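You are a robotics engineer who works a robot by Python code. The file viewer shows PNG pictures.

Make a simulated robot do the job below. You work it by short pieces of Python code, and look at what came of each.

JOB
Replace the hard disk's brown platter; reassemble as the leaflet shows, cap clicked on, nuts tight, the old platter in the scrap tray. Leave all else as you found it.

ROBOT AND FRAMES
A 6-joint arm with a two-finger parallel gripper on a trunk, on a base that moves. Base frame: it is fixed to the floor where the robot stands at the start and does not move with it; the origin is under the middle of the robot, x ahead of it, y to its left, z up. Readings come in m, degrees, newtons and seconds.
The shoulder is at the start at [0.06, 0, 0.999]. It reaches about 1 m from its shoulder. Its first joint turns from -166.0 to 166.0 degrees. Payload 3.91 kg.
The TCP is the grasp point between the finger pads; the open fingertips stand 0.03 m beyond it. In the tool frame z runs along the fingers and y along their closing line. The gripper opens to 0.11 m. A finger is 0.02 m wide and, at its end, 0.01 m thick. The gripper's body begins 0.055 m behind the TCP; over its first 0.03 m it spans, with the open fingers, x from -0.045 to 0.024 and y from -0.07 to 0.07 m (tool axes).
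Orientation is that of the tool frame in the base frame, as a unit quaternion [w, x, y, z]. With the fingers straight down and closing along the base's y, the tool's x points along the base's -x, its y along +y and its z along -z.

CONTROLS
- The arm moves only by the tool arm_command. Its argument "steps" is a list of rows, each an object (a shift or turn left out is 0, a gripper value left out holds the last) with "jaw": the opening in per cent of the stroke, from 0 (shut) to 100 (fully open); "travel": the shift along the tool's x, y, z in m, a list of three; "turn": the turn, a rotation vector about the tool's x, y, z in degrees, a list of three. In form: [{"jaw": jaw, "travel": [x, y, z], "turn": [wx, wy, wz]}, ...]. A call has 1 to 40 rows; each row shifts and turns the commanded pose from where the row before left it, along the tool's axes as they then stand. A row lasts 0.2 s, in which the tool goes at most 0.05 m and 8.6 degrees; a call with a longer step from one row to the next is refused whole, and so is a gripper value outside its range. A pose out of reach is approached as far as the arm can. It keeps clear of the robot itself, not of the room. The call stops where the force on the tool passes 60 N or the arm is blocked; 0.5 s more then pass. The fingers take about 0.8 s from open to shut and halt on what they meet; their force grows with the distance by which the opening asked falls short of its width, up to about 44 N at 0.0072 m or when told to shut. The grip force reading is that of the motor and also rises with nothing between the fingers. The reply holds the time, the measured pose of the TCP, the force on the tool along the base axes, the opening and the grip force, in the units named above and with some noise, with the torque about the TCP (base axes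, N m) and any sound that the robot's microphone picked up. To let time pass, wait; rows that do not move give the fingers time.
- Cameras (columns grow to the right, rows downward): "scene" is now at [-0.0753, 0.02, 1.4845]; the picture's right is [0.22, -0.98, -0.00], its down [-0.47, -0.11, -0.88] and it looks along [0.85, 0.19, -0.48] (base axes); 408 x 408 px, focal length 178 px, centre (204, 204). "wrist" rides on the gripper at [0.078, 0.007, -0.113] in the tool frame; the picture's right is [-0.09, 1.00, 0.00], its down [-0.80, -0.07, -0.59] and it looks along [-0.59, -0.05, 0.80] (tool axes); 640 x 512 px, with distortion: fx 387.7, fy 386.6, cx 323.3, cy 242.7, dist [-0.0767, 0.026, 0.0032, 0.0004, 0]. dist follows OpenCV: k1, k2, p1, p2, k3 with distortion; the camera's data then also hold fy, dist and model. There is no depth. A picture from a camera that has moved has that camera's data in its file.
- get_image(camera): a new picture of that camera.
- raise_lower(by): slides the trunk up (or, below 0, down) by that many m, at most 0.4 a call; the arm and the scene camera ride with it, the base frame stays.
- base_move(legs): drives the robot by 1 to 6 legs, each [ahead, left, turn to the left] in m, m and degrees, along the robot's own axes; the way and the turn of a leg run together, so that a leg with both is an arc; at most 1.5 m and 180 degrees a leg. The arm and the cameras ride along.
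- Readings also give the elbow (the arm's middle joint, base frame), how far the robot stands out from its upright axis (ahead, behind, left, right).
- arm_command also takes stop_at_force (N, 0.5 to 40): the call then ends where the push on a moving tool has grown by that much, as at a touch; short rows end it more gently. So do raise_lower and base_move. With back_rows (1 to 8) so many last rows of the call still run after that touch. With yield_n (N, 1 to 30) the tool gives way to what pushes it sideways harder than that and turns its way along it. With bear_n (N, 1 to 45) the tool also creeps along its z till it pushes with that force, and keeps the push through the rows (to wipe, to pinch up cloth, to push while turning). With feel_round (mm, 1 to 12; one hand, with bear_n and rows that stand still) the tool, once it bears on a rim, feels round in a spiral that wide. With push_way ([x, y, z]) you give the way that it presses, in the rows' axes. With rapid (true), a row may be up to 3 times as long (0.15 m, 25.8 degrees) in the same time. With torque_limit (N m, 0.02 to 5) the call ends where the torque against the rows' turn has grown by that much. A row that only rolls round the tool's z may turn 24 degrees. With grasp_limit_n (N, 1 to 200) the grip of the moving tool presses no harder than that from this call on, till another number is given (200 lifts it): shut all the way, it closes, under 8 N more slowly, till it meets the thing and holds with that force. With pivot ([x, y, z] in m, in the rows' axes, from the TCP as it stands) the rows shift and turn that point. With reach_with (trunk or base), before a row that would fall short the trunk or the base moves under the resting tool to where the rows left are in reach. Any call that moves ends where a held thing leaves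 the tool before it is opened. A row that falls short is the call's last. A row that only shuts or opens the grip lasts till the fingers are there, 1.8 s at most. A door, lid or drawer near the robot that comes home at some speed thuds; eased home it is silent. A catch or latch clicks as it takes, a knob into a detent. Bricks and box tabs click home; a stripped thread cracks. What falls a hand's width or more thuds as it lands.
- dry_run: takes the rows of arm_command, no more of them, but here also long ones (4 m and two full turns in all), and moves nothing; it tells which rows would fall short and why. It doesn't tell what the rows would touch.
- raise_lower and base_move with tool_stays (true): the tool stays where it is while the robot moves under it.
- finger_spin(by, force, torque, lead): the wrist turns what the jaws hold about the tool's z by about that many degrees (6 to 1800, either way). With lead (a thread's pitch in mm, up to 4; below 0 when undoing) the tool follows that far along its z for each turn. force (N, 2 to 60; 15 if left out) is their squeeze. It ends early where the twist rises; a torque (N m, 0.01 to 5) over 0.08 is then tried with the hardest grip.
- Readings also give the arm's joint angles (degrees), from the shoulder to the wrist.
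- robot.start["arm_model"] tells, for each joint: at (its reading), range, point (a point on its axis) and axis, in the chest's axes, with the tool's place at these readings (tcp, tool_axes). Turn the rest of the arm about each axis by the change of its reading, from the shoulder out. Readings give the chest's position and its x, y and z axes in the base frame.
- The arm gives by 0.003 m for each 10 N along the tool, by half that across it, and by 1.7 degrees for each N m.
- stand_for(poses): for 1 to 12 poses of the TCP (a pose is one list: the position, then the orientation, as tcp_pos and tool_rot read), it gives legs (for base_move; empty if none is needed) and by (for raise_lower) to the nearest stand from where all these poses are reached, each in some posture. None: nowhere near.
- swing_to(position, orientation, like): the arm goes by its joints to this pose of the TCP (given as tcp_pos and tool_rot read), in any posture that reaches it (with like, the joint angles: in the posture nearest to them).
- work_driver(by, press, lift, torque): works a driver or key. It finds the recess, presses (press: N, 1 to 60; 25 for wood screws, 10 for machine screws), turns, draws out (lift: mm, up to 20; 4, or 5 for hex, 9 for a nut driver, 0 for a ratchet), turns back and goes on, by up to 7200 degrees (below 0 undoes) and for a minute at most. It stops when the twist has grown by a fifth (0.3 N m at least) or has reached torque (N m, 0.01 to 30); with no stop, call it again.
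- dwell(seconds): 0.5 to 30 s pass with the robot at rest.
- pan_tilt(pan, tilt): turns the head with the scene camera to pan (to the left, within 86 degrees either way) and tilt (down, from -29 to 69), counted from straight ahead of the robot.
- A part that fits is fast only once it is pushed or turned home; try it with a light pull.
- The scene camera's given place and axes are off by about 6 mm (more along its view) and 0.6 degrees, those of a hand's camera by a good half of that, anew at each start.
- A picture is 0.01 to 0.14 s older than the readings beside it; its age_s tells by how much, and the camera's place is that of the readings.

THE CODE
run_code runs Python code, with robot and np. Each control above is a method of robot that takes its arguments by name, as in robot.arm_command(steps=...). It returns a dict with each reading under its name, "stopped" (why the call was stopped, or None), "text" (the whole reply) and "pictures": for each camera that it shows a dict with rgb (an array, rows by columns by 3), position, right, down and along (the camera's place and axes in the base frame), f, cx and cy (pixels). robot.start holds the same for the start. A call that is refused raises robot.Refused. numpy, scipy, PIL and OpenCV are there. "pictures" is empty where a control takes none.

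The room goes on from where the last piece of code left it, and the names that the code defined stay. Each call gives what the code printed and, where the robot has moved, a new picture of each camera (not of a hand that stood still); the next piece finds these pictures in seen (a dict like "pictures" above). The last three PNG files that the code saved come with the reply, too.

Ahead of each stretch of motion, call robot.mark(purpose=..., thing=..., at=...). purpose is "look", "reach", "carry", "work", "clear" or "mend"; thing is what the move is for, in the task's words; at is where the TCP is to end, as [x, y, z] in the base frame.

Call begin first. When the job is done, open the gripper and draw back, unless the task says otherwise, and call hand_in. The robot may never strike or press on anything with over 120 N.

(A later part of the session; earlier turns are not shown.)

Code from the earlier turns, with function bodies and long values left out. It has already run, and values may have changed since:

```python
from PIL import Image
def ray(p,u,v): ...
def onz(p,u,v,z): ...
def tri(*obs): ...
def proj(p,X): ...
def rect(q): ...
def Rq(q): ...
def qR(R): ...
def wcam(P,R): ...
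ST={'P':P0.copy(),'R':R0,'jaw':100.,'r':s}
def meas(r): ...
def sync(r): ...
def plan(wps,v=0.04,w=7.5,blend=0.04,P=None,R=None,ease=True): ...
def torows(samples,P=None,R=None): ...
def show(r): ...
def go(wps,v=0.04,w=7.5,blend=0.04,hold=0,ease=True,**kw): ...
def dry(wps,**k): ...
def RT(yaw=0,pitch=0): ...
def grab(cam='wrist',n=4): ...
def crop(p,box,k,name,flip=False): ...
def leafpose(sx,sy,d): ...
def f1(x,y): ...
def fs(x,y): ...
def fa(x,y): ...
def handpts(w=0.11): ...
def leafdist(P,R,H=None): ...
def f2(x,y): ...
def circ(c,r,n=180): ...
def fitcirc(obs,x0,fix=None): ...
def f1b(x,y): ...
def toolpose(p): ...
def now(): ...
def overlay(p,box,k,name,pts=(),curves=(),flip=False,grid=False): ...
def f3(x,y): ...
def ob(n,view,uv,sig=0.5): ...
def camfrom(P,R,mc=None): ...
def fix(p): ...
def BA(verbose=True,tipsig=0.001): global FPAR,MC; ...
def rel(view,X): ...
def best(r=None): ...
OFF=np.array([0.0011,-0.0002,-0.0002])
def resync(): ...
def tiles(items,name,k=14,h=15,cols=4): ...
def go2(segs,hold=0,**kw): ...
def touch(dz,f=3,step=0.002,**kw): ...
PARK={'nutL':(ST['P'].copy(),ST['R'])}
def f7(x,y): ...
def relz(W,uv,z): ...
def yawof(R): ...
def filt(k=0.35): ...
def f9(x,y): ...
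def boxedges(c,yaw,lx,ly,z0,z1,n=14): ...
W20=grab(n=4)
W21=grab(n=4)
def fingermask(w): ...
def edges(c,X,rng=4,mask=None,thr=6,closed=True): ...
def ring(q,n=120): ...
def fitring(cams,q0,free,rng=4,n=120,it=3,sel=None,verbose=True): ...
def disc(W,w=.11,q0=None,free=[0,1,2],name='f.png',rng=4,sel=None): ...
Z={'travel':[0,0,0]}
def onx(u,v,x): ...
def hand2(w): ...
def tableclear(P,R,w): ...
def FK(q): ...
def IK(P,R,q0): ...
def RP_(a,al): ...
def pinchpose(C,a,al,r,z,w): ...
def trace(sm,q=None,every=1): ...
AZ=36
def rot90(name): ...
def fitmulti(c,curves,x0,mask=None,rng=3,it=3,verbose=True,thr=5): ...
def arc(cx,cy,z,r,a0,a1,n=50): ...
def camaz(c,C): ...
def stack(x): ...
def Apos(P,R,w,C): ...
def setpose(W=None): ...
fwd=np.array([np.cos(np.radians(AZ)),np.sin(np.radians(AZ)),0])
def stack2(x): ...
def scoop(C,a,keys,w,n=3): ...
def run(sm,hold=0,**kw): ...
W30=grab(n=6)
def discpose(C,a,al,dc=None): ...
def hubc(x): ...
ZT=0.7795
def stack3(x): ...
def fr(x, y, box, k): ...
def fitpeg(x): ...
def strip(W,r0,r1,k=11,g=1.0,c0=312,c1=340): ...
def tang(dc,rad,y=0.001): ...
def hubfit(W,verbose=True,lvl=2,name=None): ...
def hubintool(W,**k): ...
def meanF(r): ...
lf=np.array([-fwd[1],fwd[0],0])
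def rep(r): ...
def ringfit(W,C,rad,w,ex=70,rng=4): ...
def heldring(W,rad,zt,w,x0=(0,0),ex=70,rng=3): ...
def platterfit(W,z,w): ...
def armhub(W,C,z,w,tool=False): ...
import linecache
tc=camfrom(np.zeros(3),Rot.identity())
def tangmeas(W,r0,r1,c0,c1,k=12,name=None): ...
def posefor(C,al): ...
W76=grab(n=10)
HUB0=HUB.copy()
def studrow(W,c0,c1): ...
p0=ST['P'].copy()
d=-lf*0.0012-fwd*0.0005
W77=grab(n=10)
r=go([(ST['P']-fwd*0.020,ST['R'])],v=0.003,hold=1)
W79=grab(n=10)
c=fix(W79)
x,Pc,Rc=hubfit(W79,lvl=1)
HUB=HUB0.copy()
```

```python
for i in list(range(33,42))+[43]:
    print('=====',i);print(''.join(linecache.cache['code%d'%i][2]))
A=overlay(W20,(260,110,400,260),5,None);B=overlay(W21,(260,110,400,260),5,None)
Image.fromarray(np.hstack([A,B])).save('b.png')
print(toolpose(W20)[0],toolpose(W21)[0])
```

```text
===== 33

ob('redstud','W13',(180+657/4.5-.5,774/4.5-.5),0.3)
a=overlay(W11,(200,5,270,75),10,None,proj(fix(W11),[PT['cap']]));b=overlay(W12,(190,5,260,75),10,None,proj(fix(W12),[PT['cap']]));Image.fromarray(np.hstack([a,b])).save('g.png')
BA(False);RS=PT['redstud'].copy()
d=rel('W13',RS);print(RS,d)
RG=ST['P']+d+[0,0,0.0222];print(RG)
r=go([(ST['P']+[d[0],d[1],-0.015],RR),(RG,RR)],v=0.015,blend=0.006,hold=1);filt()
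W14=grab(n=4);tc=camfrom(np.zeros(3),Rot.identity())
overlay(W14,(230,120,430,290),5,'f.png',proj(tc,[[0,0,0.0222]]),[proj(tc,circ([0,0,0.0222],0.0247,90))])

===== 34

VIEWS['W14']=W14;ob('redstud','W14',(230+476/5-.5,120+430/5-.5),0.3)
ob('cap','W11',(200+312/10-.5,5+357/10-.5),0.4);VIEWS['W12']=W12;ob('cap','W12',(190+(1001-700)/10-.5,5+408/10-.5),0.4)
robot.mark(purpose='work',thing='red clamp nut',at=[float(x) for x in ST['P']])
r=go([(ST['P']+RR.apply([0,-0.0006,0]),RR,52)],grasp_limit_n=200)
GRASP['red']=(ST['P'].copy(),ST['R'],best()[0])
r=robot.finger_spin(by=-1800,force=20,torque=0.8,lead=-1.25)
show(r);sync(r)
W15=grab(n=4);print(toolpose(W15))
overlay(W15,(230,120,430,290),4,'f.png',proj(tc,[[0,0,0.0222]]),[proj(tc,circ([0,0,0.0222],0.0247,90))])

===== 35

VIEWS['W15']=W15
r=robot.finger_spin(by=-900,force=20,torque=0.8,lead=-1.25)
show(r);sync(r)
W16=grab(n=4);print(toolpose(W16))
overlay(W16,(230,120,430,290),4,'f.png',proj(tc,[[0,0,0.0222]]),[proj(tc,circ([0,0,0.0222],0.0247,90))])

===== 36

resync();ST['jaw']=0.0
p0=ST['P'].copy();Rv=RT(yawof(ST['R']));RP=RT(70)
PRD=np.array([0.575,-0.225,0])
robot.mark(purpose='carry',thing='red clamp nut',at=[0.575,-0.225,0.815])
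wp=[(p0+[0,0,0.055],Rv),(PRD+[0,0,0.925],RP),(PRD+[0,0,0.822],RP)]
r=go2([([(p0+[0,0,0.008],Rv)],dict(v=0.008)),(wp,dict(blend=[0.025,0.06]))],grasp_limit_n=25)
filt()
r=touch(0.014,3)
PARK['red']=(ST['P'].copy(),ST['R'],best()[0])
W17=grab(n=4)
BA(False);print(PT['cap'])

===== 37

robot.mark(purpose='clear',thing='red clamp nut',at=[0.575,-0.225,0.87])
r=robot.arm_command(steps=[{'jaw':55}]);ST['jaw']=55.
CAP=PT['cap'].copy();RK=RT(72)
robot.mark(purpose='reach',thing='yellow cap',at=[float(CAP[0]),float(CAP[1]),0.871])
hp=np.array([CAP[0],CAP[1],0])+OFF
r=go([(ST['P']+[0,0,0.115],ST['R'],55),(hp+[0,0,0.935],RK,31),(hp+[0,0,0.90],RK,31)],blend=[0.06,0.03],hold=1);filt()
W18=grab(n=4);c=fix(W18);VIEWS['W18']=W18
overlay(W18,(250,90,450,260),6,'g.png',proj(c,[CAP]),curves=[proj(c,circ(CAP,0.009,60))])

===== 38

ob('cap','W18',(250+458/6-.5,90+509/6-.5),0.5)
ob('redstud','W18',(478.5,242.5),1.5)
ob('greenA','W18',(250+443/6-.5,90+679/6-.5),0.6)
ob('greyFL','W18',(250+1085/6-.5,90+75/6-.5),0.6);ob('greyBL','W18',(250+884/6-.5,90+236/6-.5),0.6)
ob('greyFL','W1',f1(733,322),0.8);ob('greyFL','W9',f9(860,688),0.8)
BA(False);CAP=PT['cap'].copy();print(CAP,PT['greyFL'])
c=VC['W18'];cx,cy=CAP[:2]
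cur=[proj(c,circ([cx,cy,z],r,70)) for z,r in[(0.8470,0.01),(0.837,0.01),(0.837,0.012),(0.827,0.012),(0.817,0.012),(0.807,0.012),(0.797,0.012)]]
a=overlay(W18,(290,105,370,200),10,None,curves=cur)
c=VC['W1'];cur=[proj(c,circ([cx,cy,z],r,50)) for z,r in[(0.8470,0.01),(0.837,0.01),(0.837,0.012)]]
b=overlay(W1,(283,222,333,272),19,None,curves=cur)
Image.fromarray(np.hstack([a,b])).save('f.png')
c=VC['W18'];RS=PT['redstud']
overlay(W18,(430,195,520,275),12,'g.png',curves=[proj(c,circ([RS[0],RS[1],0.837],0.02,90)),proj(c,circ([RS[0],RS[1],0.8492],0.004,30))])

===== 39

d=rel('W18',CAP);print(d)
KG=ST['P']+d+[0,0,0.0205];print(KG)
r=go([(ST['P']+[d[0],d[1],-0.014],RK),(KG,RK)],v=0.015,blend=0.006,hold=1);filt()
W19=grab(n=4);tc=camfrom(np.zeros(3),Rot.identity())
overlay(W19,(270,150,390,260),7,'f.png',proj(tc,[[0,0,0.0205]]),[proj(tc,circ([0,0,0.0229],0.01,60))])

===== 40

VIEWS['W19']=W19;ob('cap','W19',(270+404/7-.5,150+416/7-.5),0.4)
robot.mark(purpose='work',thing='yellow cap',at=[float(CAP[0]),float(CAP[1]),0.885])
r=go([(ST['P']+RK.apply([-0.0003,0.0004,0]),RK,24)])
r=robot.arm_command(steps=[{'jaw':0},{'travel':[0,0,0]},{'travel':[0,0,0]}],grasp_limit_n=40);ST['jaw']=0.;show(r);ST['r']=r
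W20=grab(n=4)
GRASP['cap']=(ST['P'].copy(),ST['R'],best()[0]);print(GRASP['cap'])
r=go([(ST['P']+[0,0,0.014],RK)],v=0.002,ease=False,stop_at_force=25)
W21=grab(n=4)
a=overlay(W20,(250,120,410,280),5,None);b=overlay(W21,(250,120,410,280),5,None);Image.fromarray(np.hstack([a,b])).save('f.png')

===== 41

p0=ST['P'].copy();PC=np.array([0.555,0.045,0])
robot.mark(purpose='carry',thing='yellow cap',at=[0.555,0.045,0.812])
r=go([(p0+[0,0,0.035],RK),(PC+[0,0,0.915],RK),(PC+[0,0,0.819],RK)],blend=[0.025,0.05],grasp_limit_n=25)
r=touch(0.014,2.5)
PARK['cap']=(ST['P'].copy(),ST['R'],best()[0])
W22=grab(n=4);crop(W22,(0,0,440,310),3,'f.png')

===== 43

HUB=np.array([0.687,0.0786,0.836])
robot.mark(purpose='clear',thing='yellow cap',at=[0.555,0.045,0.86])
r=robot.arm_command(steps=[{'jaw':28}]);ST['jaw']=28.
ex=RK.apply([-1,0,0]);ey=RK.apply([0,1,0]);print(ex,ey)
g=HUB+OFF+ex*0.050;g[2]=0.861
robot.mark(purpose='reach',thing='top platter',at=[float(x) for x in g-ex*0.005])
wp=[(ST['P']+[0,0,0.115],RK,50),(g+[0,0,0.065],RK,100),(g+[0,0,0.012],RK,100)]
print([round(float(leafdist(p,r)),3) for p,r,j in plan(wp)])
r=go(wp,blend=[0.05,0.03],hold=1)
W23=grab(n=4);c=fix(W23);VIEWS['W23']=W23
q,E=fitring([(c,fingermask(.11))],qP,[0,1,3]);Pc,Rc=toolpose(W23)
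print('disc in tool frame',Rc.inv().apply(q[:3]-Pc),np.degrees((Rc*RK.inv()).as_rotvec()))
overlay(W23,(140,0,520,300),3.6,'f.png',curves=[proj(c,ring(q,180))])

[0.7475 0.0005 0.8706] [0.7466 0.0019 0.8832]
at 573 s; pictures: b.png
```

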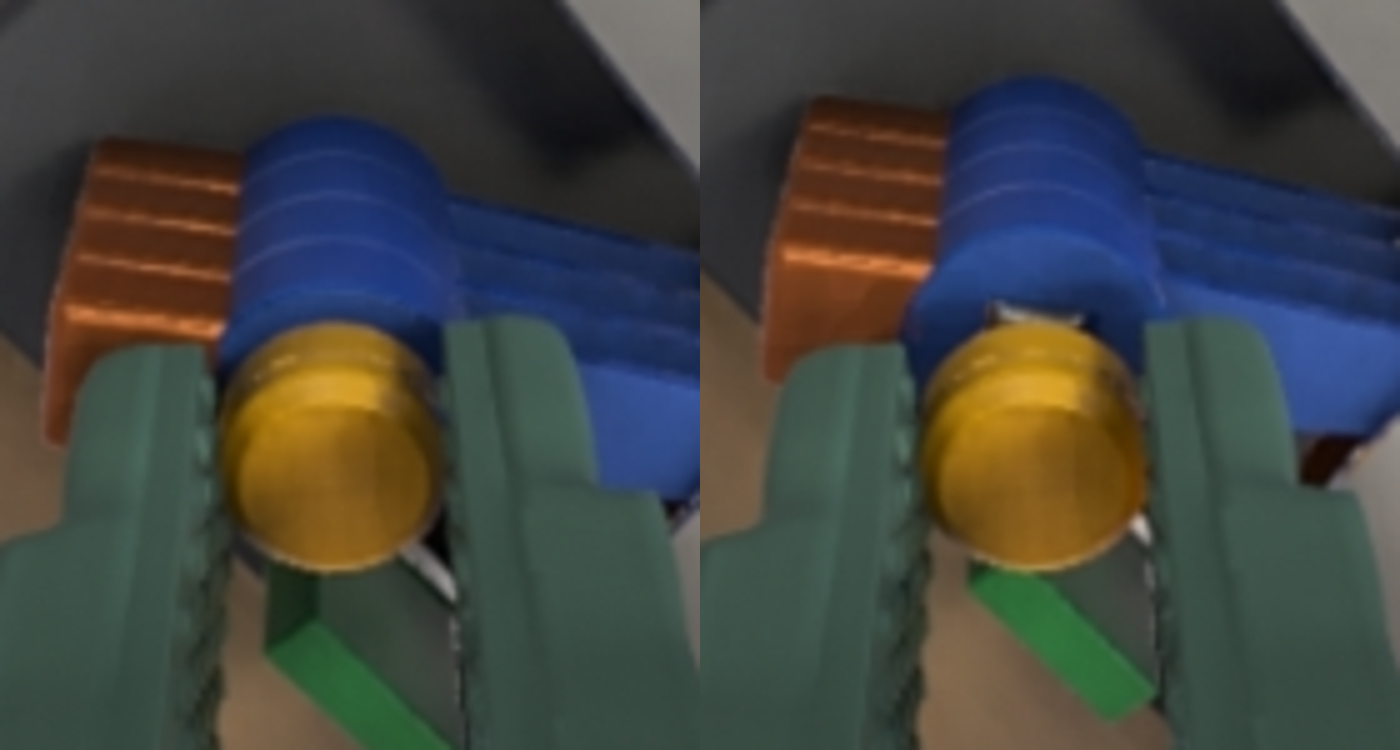

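```python
setpose();RK=RT(72);KP=PARK['cap'][2].copy()
wp=[(ST['P']-fwd*0.010+[0,0,0.04],RP_(AZ,18),10),(np.array([0.575,0.02,0.90]),RP_(72,58),22),(KP+[0,0,0.072],RT(48),30),(KP+[0,0,0.036],RK,30)]
sm=plan(wp,blend=[0.025,0.03,0.02]);trace(sm,every=1);print(len(sm),robot.dry_run(steps=torows(sm))['text'])
print([tableclear(p,r_,j*.0011) for p,r_,j in sm])
```

```text
[ 20.  59.   0.  97. 119.  69. -69.] tips [0.6278 0.0328 0.8564] [0.6268 0.0321 0.8487] leaf 0.222
[ 19.  53.   0.  97. 112.  60. -62.] tips [0.6233 0.0312 0.8709] [0.6211 0.0294 0.861 ] leaf 0.217
[ 18.  49.   0.  96. 103.  54. -55.] tips [0.6184 0.0325 0.8765] [0.6151 0.0293 0.865 ] leaf 0.21
[ 16.  46.   0.  94.  93.  50. -47.] tips [0.6134 0.0346 0.8791] [0.6091 0.0295 0.8664] leaf 0.203
[ 14.  44.   0.  92.  82.  48. -38.] tips [0.6083 0.0369 0.8802] [0.6031 0.0296 0.8667] leaf 0.197
[ 12.  43.   0.  90.  72.  47. -31.] tips [0.603  0.0392 0.8804] [0.5972 0.0295 0.8665] leaf 0.192
[ 10.  42.   0.  89.  62.  48. -25.] tips [0.5976 0.0415 0.8801] [0.5914 0.0292 0.8661] leaf 0.187
[  8.  41.   0.  87.  54.  49. -20.] tips [0.5921 0.0438 0.8793] [0.5863 0.0288 0.8655] leaf 0.183
[  6.  41.   0.  86.  46.  51. -18.] tips [0.5866 0.0461 0.8782] [0.5817 0.0284 0.8648] leaf 0.181
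[  4.  41.   0.  85.  40.  53. -17.] tips [0.5812 0.0482 0.8767] [0.5778 0.028  0.864 ] leaf 0.179
[  2.  41.   0.  84.  35.  54. -17.] tips [0.576  0.0502 0.8748] [0.5746 0.0278 0.8631] leaf 0.177
[ -0.  41.   0.  83.  30.  55. -19.] tips [0.571  0.0519 0.8727] [0.5721 0.0277 0.862 ] leaf 0.176
[ -2.  41.   0.  83.  25.  55. -21.] tips [0.5663 0.0535 0.8703] [0.5703 0.028  0.8609] leaf 0.175
[ -4.  41.   0.  83.  21.  55. -23.] tips [0.5618 0.0548 0.8677] [0.569  0.0285 0.8596] leaf 0.177
[ -5.  41.   0.  84.  17.  55. -26.] tips [0.5577 0.0558 0.865 ] [0.5681 0.0293 0.8583] leaf 0.175
[ -7.  41.   0.  84.  14.  54. -28.] tips [0.5537 0.0565 0.8619] [0.5676 0.0303 0.8566] leaf 0.171
[ -9.  42.   0.  85.  10.  54. -31.] tips [0.55   0.0569 0.8584] [0.5674 0.0315 0.8546] leaf 0.17
[-10.  42.   0.  86.   6.  52. -35.] tips [0.5467 0.0568 0.8544] [0.5674 0.033  0.8519] leaf 0.171
[-12.  42.   0.  87.   3.  51. -38.] tips [0.5437 0.0564 0.8495] [0.5676 0.0346 0.8483] leaf 0.172
[-13.  42.   0.  88.   1.  50. -43.] tips [0.5414 0.0555 0.8431] [0.5681 0.0365 0.8428] leaf 0.177
[-13.  43.   0.  89.   0.  48. -49.] tips [0.5399 0.054  0.8337] [0.569  0.0384 0.8337] leaf 0.182
[-13.  44.   0.  89.   0.  47. -56.] tips [0.5391 0.0521 0.8229] [0.5699 0.0403 0.8229] leaf 0.185
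[-13.  45.   0.  89.   0.  46. -59.] tips [0.5388 0.0513 0.8185] [0.5702 0.0411 0.8185] leaf 0.183
23 every row is in reach
[(0.0572, 0.0305), (0.0718, 0.0555), (0.076, 0.0706), (0.0777, 0.0825), (0.0784, 0.0931), (0.0787, 0.1029), (0.0789, 0.1119), (0.0789, 0.1196), (0.0788, 0.1265), (0.0786, 0.1322), (0.0782, 0.1372), (0.0777, 0.1413), (0.0771, 0.1448), (0.0764, 0.1477), (0.0757, 0.1502), (0.0746, 0.1521), (0.0733, 0.1532), (0.0712, 0.1534), (0.0682, 0.152), (0.0632, 0.1482), (0.0542, 0.1396), (0.0434, 0.1288), (0.039, 0.1244)]
at 573 s; pictures: scene, wrist
```

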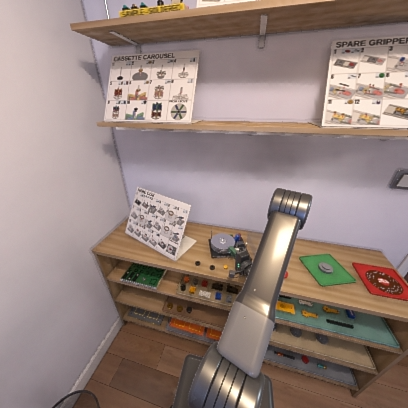

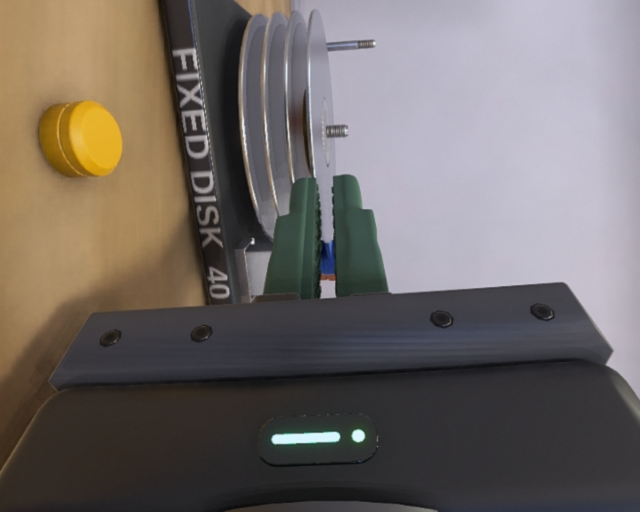

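```python
robot.mark(purpose='reach',thing='yellow cap',at=[float(x) for x in KP])
r=run(sm,hold=1,grasp_limit_n=200)
W80=grab(n=6);c=fix(W80);Pc,Rc=toolpose(W80);print(Pc,best()[0],np.degrees((Rc*RK.inv()).as_rotvec()))
print(Image.fromarray(W80['rgb']).size)
overlay(W80,(280,120,380,210),10,'f.png',proj(c,[[KP[0],KP[1],ZT+0.012]]),curves=[proj(c,circ([KP[0],KP[1],ZT],.01,50)),proj(c,circ([KP[0],KP[1],ZT+0.012],.0085,50))])
```

```text
t 578.6 tcp [0.5565, 0.0471, 0.8491] rot [0.0, -0.589, 0.808, -0.001] F [0.0, -0.3, 0.6] T [-0.01, 0.01, 0.02] w 0.0324 gf 0.0 j [-13.0, 44.6, 0.0, 89.0, 0.0, 46.3, -59.0] stopped None
   > joints allow a turn about the tool's z of: [230.0, -110.0]
   err mm [2.0351 0.9229 0.1955] deg [-0.0927 -0.0674  0.1811]
[0.5559 0.0465 0.8491] [0.5562 0.0468 0.8491] [-0.0496 -0.0803  0.1088]
(640, 512)
at 579 s; pictures: scene, wrist, f.png
```

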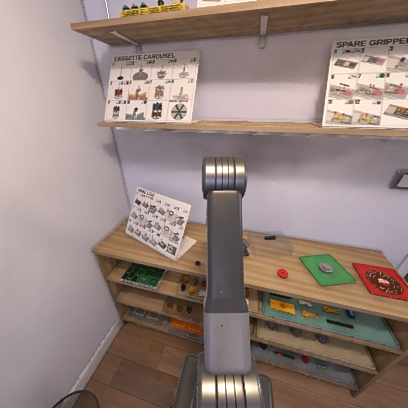

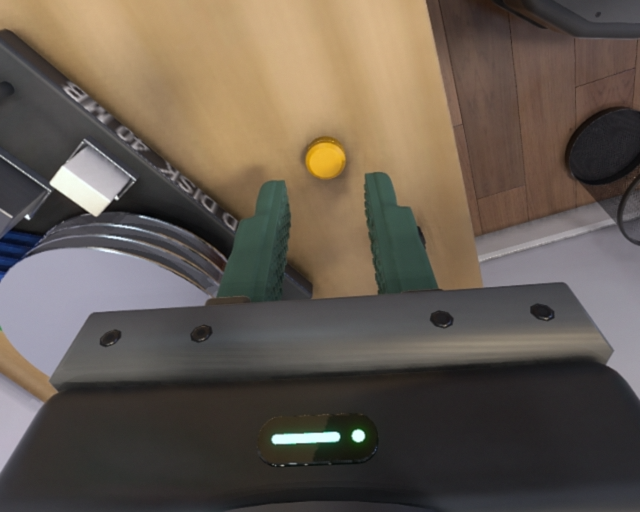

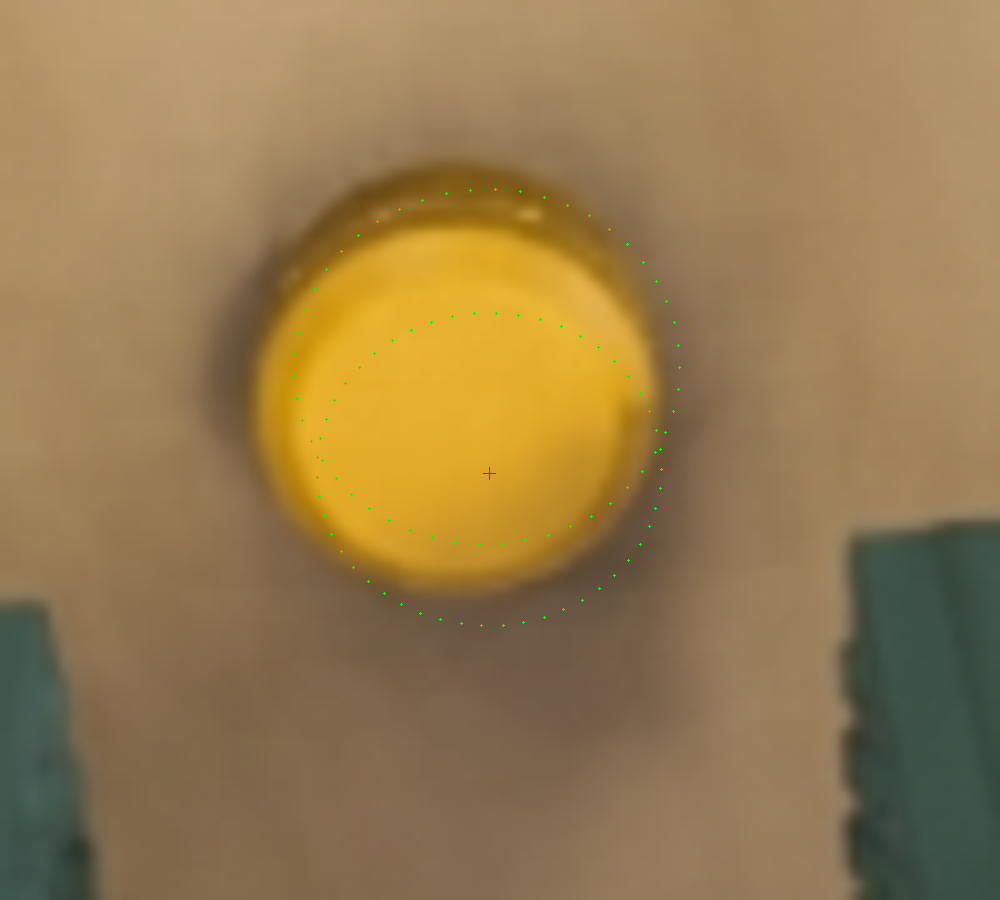

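```python
X=onz(c,325.3,162.0,0.790);d=X-Pc;print(X,d)
print('held ref',proj(tc,[[0,0,0.0229]]))
setpose();KG=ST['P']+d+[0,0,0.0229];print(KG)
r=go([(ST['P']+[d[0],d[1],-0.016],RK),(KG,RK)],v=0.015,blend=0.006,hold=1)
W81=grab(n=6);print(toolpose(W81)[0],best()[0])
A=overlay(W20,(290,160,365,240),10,None,proj(tc,[[0,0,0.0229]]));B=overlay(W81,(290,160,365,240),10,None,proj(tc,[[0,0,0.0229]]))
Image.fromarray(np.hstack([A,B])).save('b.png')
```

```text
[0.5551 0.0438 0.79  ] [-0.0008 -0.0026 -0.0591]
held ref [[326.1859 204.7185]]
[0.5554 0.0441 0.8129]
t 580.5 tcp [0.5535, 0.0454, 0.8117] rot [-0.001, -0.585, 0.811, 0.001] F [0.0, 0.4, 0.1] T [0.01, 0.0, 0.0] w 0.0324 gf 0.0 j [-12.7, 48.7, 0.0, 89.8, -0.1, 41.6, -58.8] stopped None
   > joints allow a turn about the tool's z of: [230.0, -110.0]
   err mm [-1.9268  1.2536 -1.2099] deg [ 0.0254  0.1601 -0.3918]
[0.5547 0.0444 0.8129] [0.5541 0.0449 0.8123]
at 580 s; pictures: scene, wrist, b.png
```

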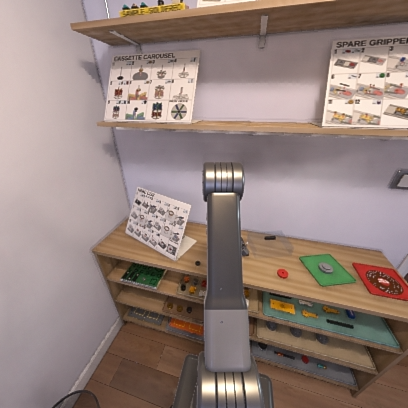

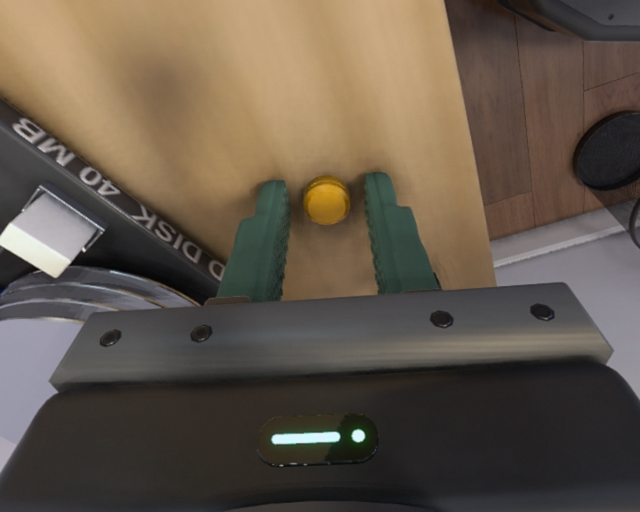

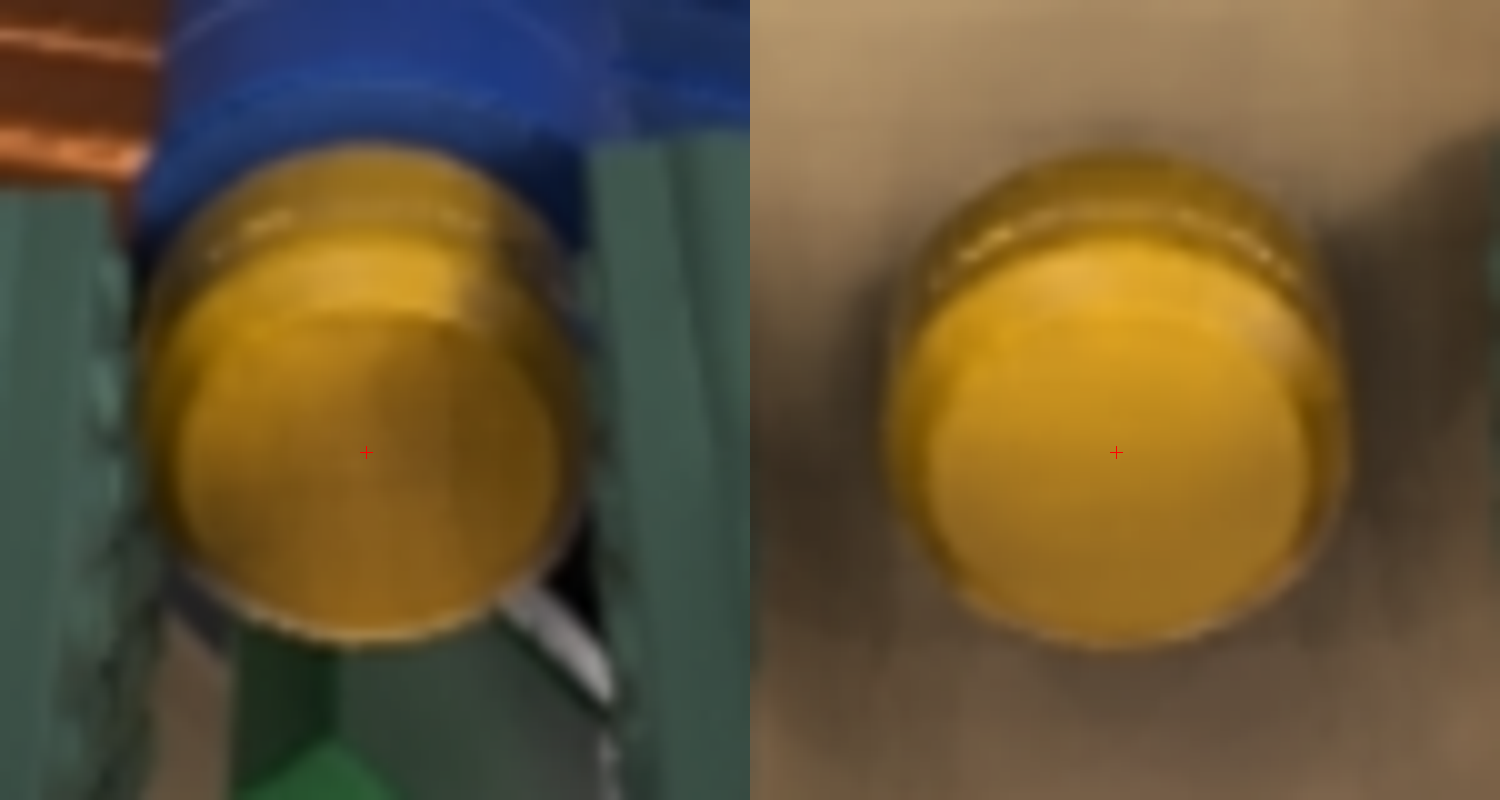

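```python
robot.mark(purpose='carry',thing='yellow cap',at=[0.7475,0.001,0.871])
r=robot.arm_command(steps=[{'jaw':0},Z],grasp_limit_n=40);ST['jaw']=0.;show(r);ST['r']=r
setpose();p0=ST['P'].copy();KV=np.array([0.7473,0.001,0])+OFF
r=go2([([(p0+[0,0,0.075],RK),(KV+[0,0,0.915],RK),(KV+[0,0,0.895],RK)],dict(blend=[0.04,0.02])),([(KV+[0,0,0.8845],RK)],dict(v=0.006,ease=False))],hold=2)
W82=grab(n=8);print(toolpose(W82)[0],best()[0],yawof(toolpose(W82)[1]),yawof(toolpose(W21)[1]))
A=overlay(W21,(260,110,400,260),5.5,None);B=overlay(W82,(260,110,400,260),5.5,None)
Image.fromarray(np.hstack([A,B])).save('b.png')
```

```text
t 581.4 tcp [0.5533, 0.0454, 0.8121] rot [-0.001, -0.585, 0.811, 0.001] F [-0.6, 0.4, 0.9] T [0.03, 0.05, 0.03] w 0.0184 gf 43.8 j [-12.8, 48.6, 0.0, 89.8, -0.1, 41.7, -58.8] stopped None
   > mean force: [-0.25, -0.04, -0.35]
   > joints allow a turn about the tool's z of: [230.0, -110.0]
t 583.9 tcp [0.7496, -0.0003, 0.8842] rot [0.0, -0.589, 0.808, -0.001] F [0.0, 0.4, 0.8] T [-0.01, -0.01, 0.01] w 0.0184 gf 43.8 j [-5.4, 61.7, 0.0, 45.6, 0.0, 72.5, -66.7] stopped None
   > mean force: [-0.14, -0.16, -0.32]
   > joints allow a turn about the tool's z of: [240.0, -100.0]
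   err mm [ 1.2 -1.1 -0.1] deg [-0.0927 -0.0674  0.1811]
[ 0.7484 -0.0009  0.8843] [ 0.749  -0.0006  0.8843] 72.10063757665772 72.37659013091827
at 584 s; pictures: scene, wrist, b.png
```

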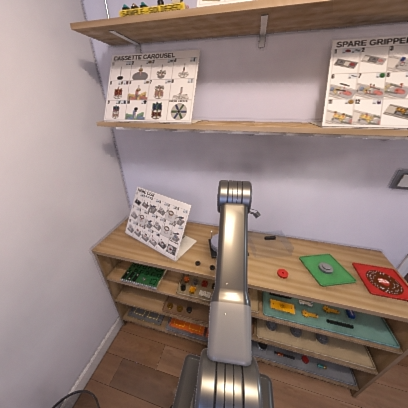

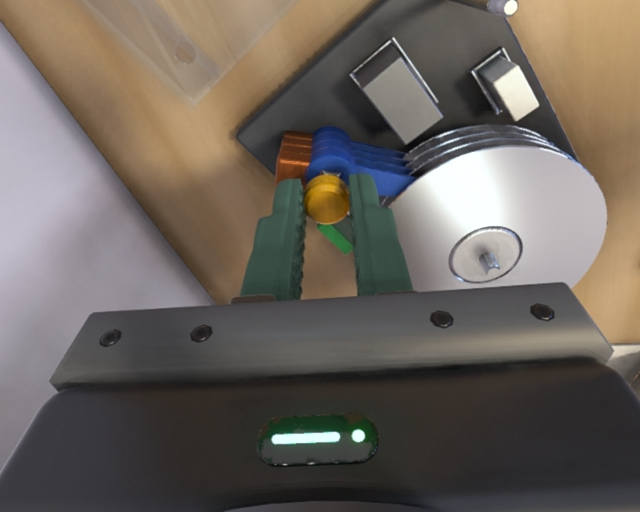

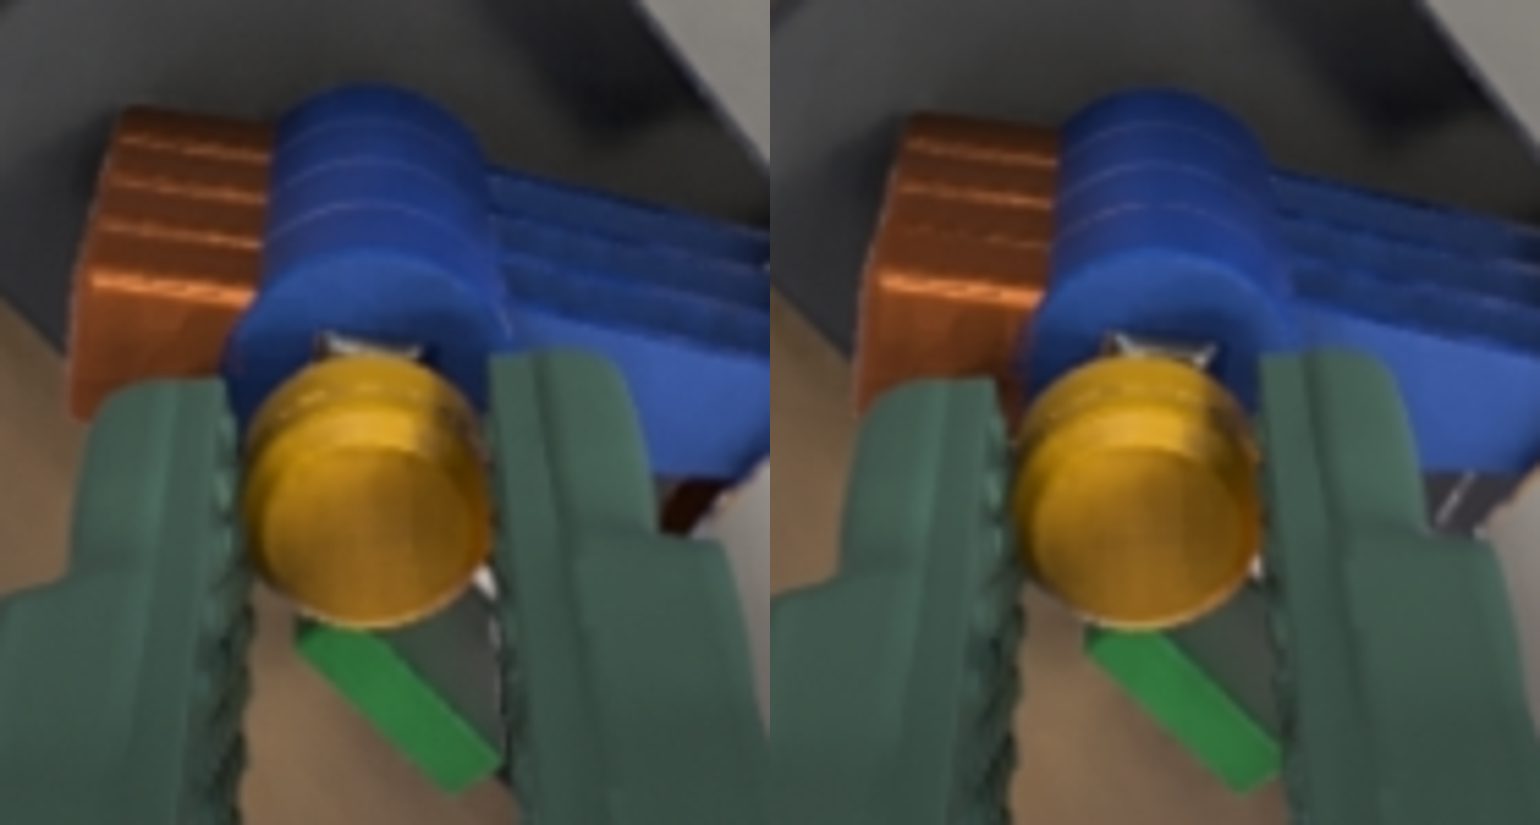

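```python
def pivfit(W,name=None,z0=0.837):
    c=fix(W);Pc,Rc=toolpose(W);az=camaz(c,[0.7475,0.001])
    def cv(x):
        cx,cy,z=x[0],x[1],z0
        o=[arc(cx,cy,z,x[2],az-50,az+45,30),arc(cx,cy,z-0.04,x[2],az-50,az+50,30)]
        return o
    x=fitmulti(c,cv,[0.7475,0.001,0.0125],fingermask(.0184),rng=5,thr=3)
    n=Rc.apply([0,0,1]);X=np.array([x[0],x[1],0.84]);t=Rc.inv().apply(X-Pc)
    print('axis in tool',t,Pc)
    return overlay(W,(285,115,375,215),8,None,curves=[proj(c,X) for X in cv(x)])
Image.fromarray(np.hstack([pivfit(W) for W in (W20,W21,W82)])).save('f.png')
```

```text
fit [0.7482 0.0013 0.0133] sd [0.24 0.5  0.47] n [25, 30] med 0.27
axis in tool [-0.0011 -0.0002  0.0306] [0.7475 0.0005 0.8706]
fit [0.7466 0.0016 0.0119] sd [0.24 0.6  0.54] n [30, 30] med 0.35
axis in tool [0.0003 0.0002 0.0432] [0.7466 0.0019 0.8832]
fit [0.7468 0.     0.0119] sd [0.32 0.67 0.65] n [30, 30] med 0.39
axis in tool [-0.0003  0.0019  0.0443] [ 0.7484 -0.0009  0.8843]
at 584 s; pictures: none, as the robot has not moved
```

View f.png

```text
The path f.png is not an absolute path, it should start with `/`. Maybe you meant /f.png?
```

```python
def pivfit(W,z0=0.837,rad=0.0127):
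    c=fix(W);Pc,Rc=toolpose(W);az=camaz(c,[0.7475,0.001])
    def cv(x):
        cx,cy,z=x[0],x[1],z0
        return [arc(cx,cy,z,rad,az-45,az+45,30),arc(cx,cy,z-0.04,rad,az-50,az+50,30)]
    x=fitmulti(c,cv,[0.7475,0.001],fingermask(.0184),rng=5,thr=3)
    X=np.array([x[0],x[1],0.84]);t=Rc.inv().apply(X-Pc)
    print('axis in tool',t,Pc)
    return overlay(W,(290,115,370,215),7,None,curves=[proj(c,X) for X in cv(x)])
Image.fromarray(np.hstack([pivfit(W) for W in (W20,W21,W82)])).save('piv.png')
```

```text
fit [0.748  0.0007] sd [0.12 0.07] n [27, 30] med 0.3
axis in tool [-0.0005 -0.0002  0.0306] [0.7475 0.0005 0.8706]
fit [0.747  0.0025] sd [0.13 0.08] n [30, 30] med 0.31
axis in tool [-0.0007  0.0002  0.0432] [0.7466 0.0019 0.8832]
fit [0.7473 0.0008] sd [0.14 0.1 ] n [30, 30] med 0.55
axis in tool [-0.0012  0.0017  0.0443] [ 0.7484 -0.0009  0.8843]
at 584 s; pictures: piv.png
```

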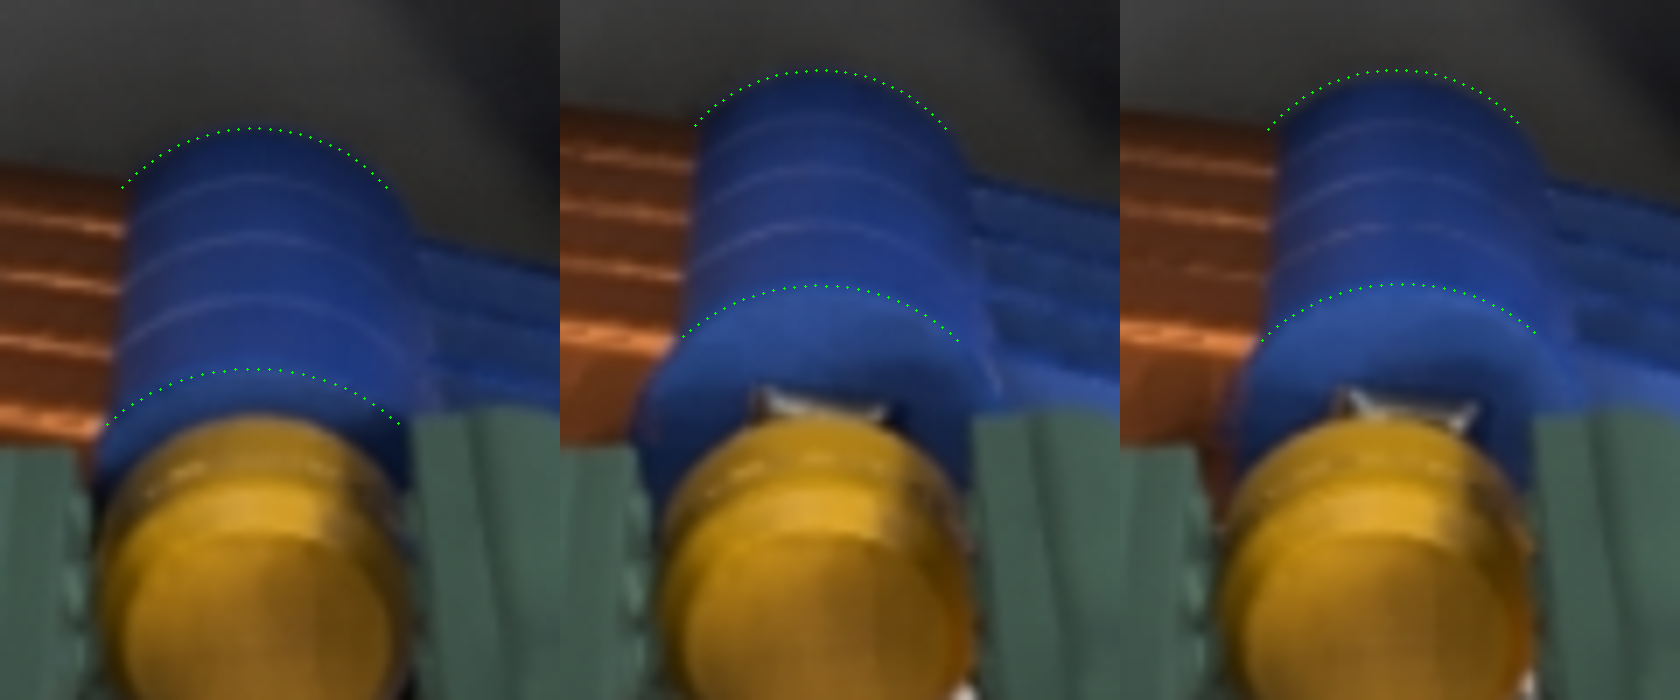

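```python
p0=ST['P'].copy();d=RK.apply([-0.0006,0.0018,0])
r=run([(p0+d*.6-[0,0,.002],RK,0.),(p0+d-[0,0,.004],RK,0.)],hold=1)
W83=grab(n=6);im=pivfit(W83);Image.fromarray(np.hstack([pivfit(W20),im])).save('piv.png')
```

```text
t 584.7 tcp [0.7479, 0.0014, 0.8789] rot [0.0, -0.589, 0.808, -0.001] F [-0.6, 0.7, 0.3] T [0.02, -0.01, 0.04] w 0.0184 gf 43.7 j [-5.6, 61.8, 0.0, 46.3, 0.0, 71.7, -66.5] stopped None
   > joints allow a turn about the tool's z of: [230.0, -100.0]
   err mm [ 1.0265 -0.5269 -1.4   ] deg [-0.0927 -0.0674  0.1811]
fit [0.7478 0.0006] sd [0.14 0.08] n [30, 30] med 0.43
axis in tool [-0.     -0.0005  0.0396] [0.7472 0.0008 0.8796]
fit [0.748  0.0007] sd [0.12 0.07] n [27, 30] med 0.3
axis in tool [-0.0005 -0.0002  0.0306] [0.7475 0.0005 0.8706]
at 585 s; pictures: scene, wrist, piv.png
```

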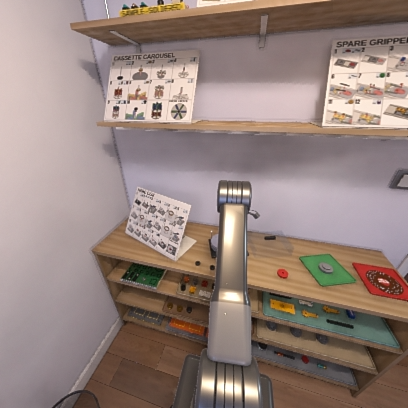

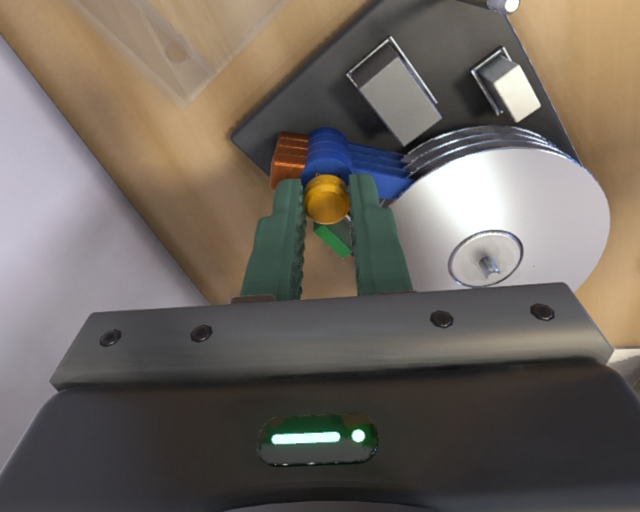

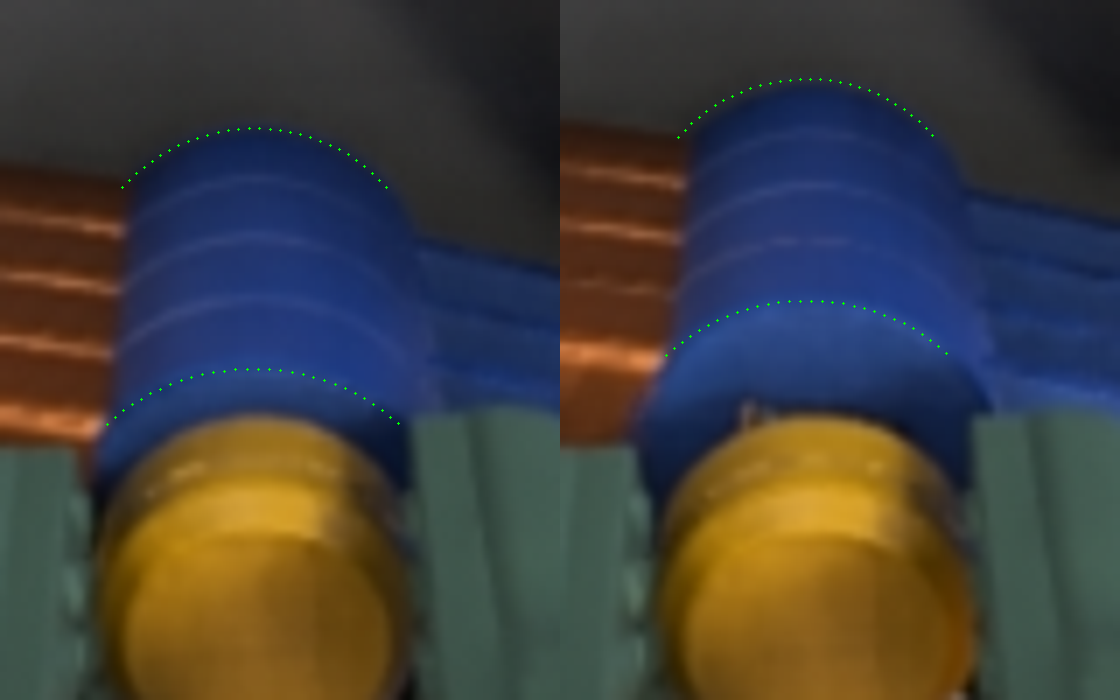

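```python
robot.mark(purpose='work',thing='yellow cap',at=[0.7475,0.001,0.8706])
p0=ST['P'].copy();d=RK.apply([0.0005,-0.0003,0])
r=run([(p0+d-[0,0,.0014*i],RK,0.) for i in range(1,9)],hold=3,stop_at_force=7)
print(meanF(r))
W84=grab(n=6);im=pivfit(W84);Image.fromarray(np.hstack([pivfit(W20),im])).save('piv.png')
```

```text
t 587.0 tcp [0.7472, 0.0012, 0.8727] rot [0.001, -0.589, 0.808, -0.001] F [0.3, 0.7, 6.2] T [-0.04, 0.0, -0.01] w 0.0184 gf 43.9 j [-5.5, 62.4, 0.0, 46.5, 0.0, 70.8, -66.6] stopped None
   > mean force: [-0.43, 0.63, 5.8]
   > joints allow a turn about the tool's z of: [240.0, -100.0]
   err mm [ 0.1957 -0.1586  3.6   ] deg [-0.0254 -0.1601  0.1811]
[-0.43  0.63  5.8 ]
fit [0.7487 0.0011] sd [0.14 0.07] n [28, 30] med 0.27
axis in tool [-0.0011 -0.0005  0.0322] [0.7478 0.0002 0.8722]
fit [0.748  0.0007] sd [0.12 0.07] n [27, 30] med 0.3
axis in tool [-0.0005 -0.0002  0.0306] [0.7475 0.0005 0.8706]
at 587 s; pictures: scene, wrist, piv.png
```

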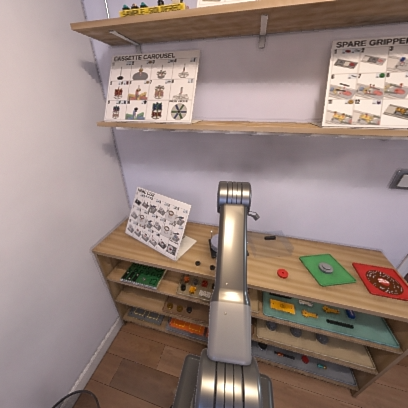

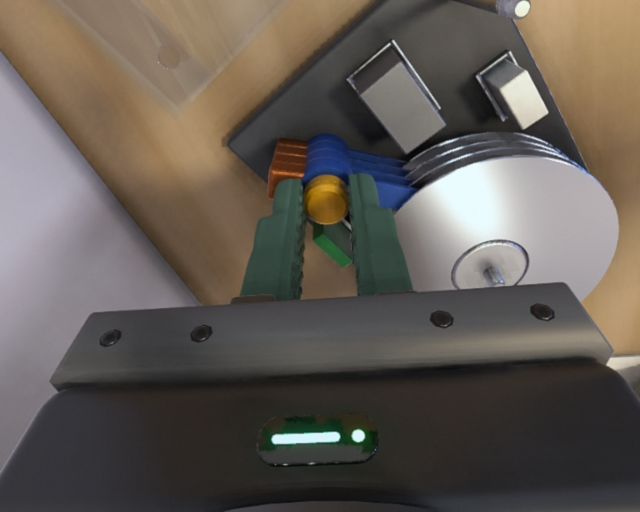

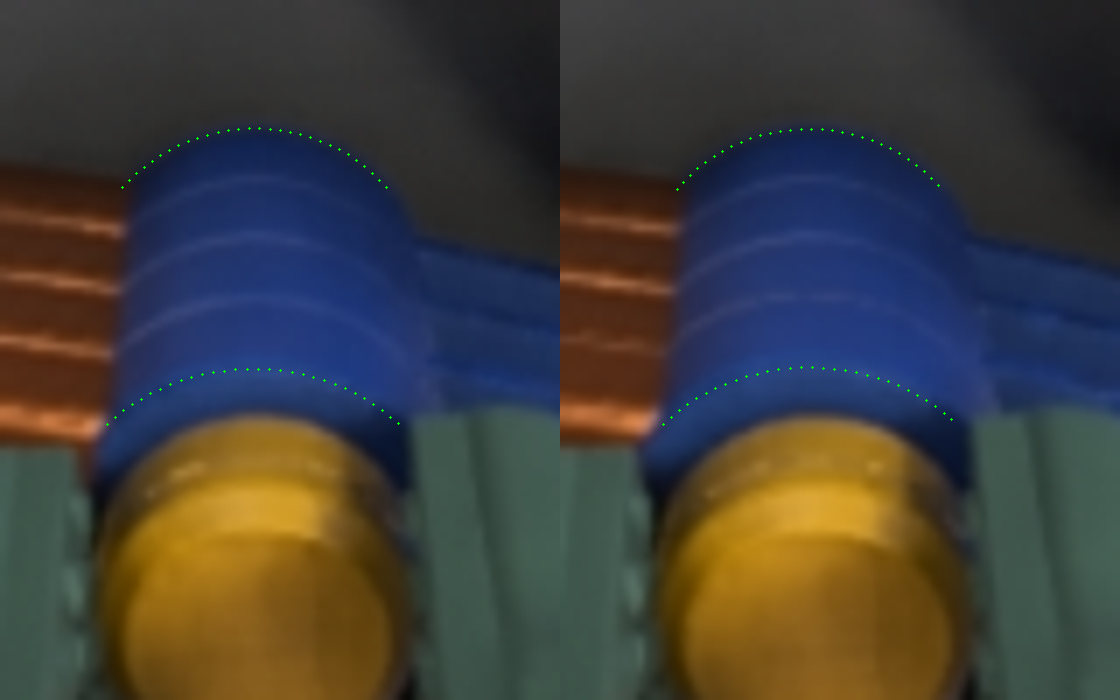

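```python
p0=ST['P'].copy()
r=run([(p0-[0,0,.001*i],RK,0.) for i in range(1,7)],hold=3,stop_at_force=18)
print(meanF(r))
W85=grab(n=6);im=pivfit(W85);Image.fromarray(np.hstack([pivfit(W20),im])).save('piv.png')
```

```text
t 589.0 tcp [0.7467, 0.0015, 0.8703] rot [0.001, -0.589, 0.808, -0.001] F [-1.3, 1.0, 15.7] T [0.02, 0.11, -0.04] w 0.0184 gf 44.0 j [-5.5, 62.8, 0.0, 46.2, 0.0, 70.9, -66.6] stopped None
   > mean force: [-1.96, 0.75, 16.2]
   > joints allow a turn about the tool's z of: [240.0, -100.0]
   > heard: snap
   err mm [-0.3043  0.1414  7.2   ] deg [-0.0254 -0.1601  0.1811]
[-1.96  0.75 16.2 ]
fit [0.7478 0.002 ] sd [0.13 0.06] n [27, 30] med 0.25
axis in tool [-0.001  -0.0001  0.0315] [0.7473 0.001  0.8715]
fit [0.748  0.0007] sd [0.12 0.07] n [27, 30] med 0.3
axis in tool [-0.0005 -0.0002  0.0306] [0.7475 0.0005 0.8706]
at 589 s; pictures: scene, wrist, piv.png
```

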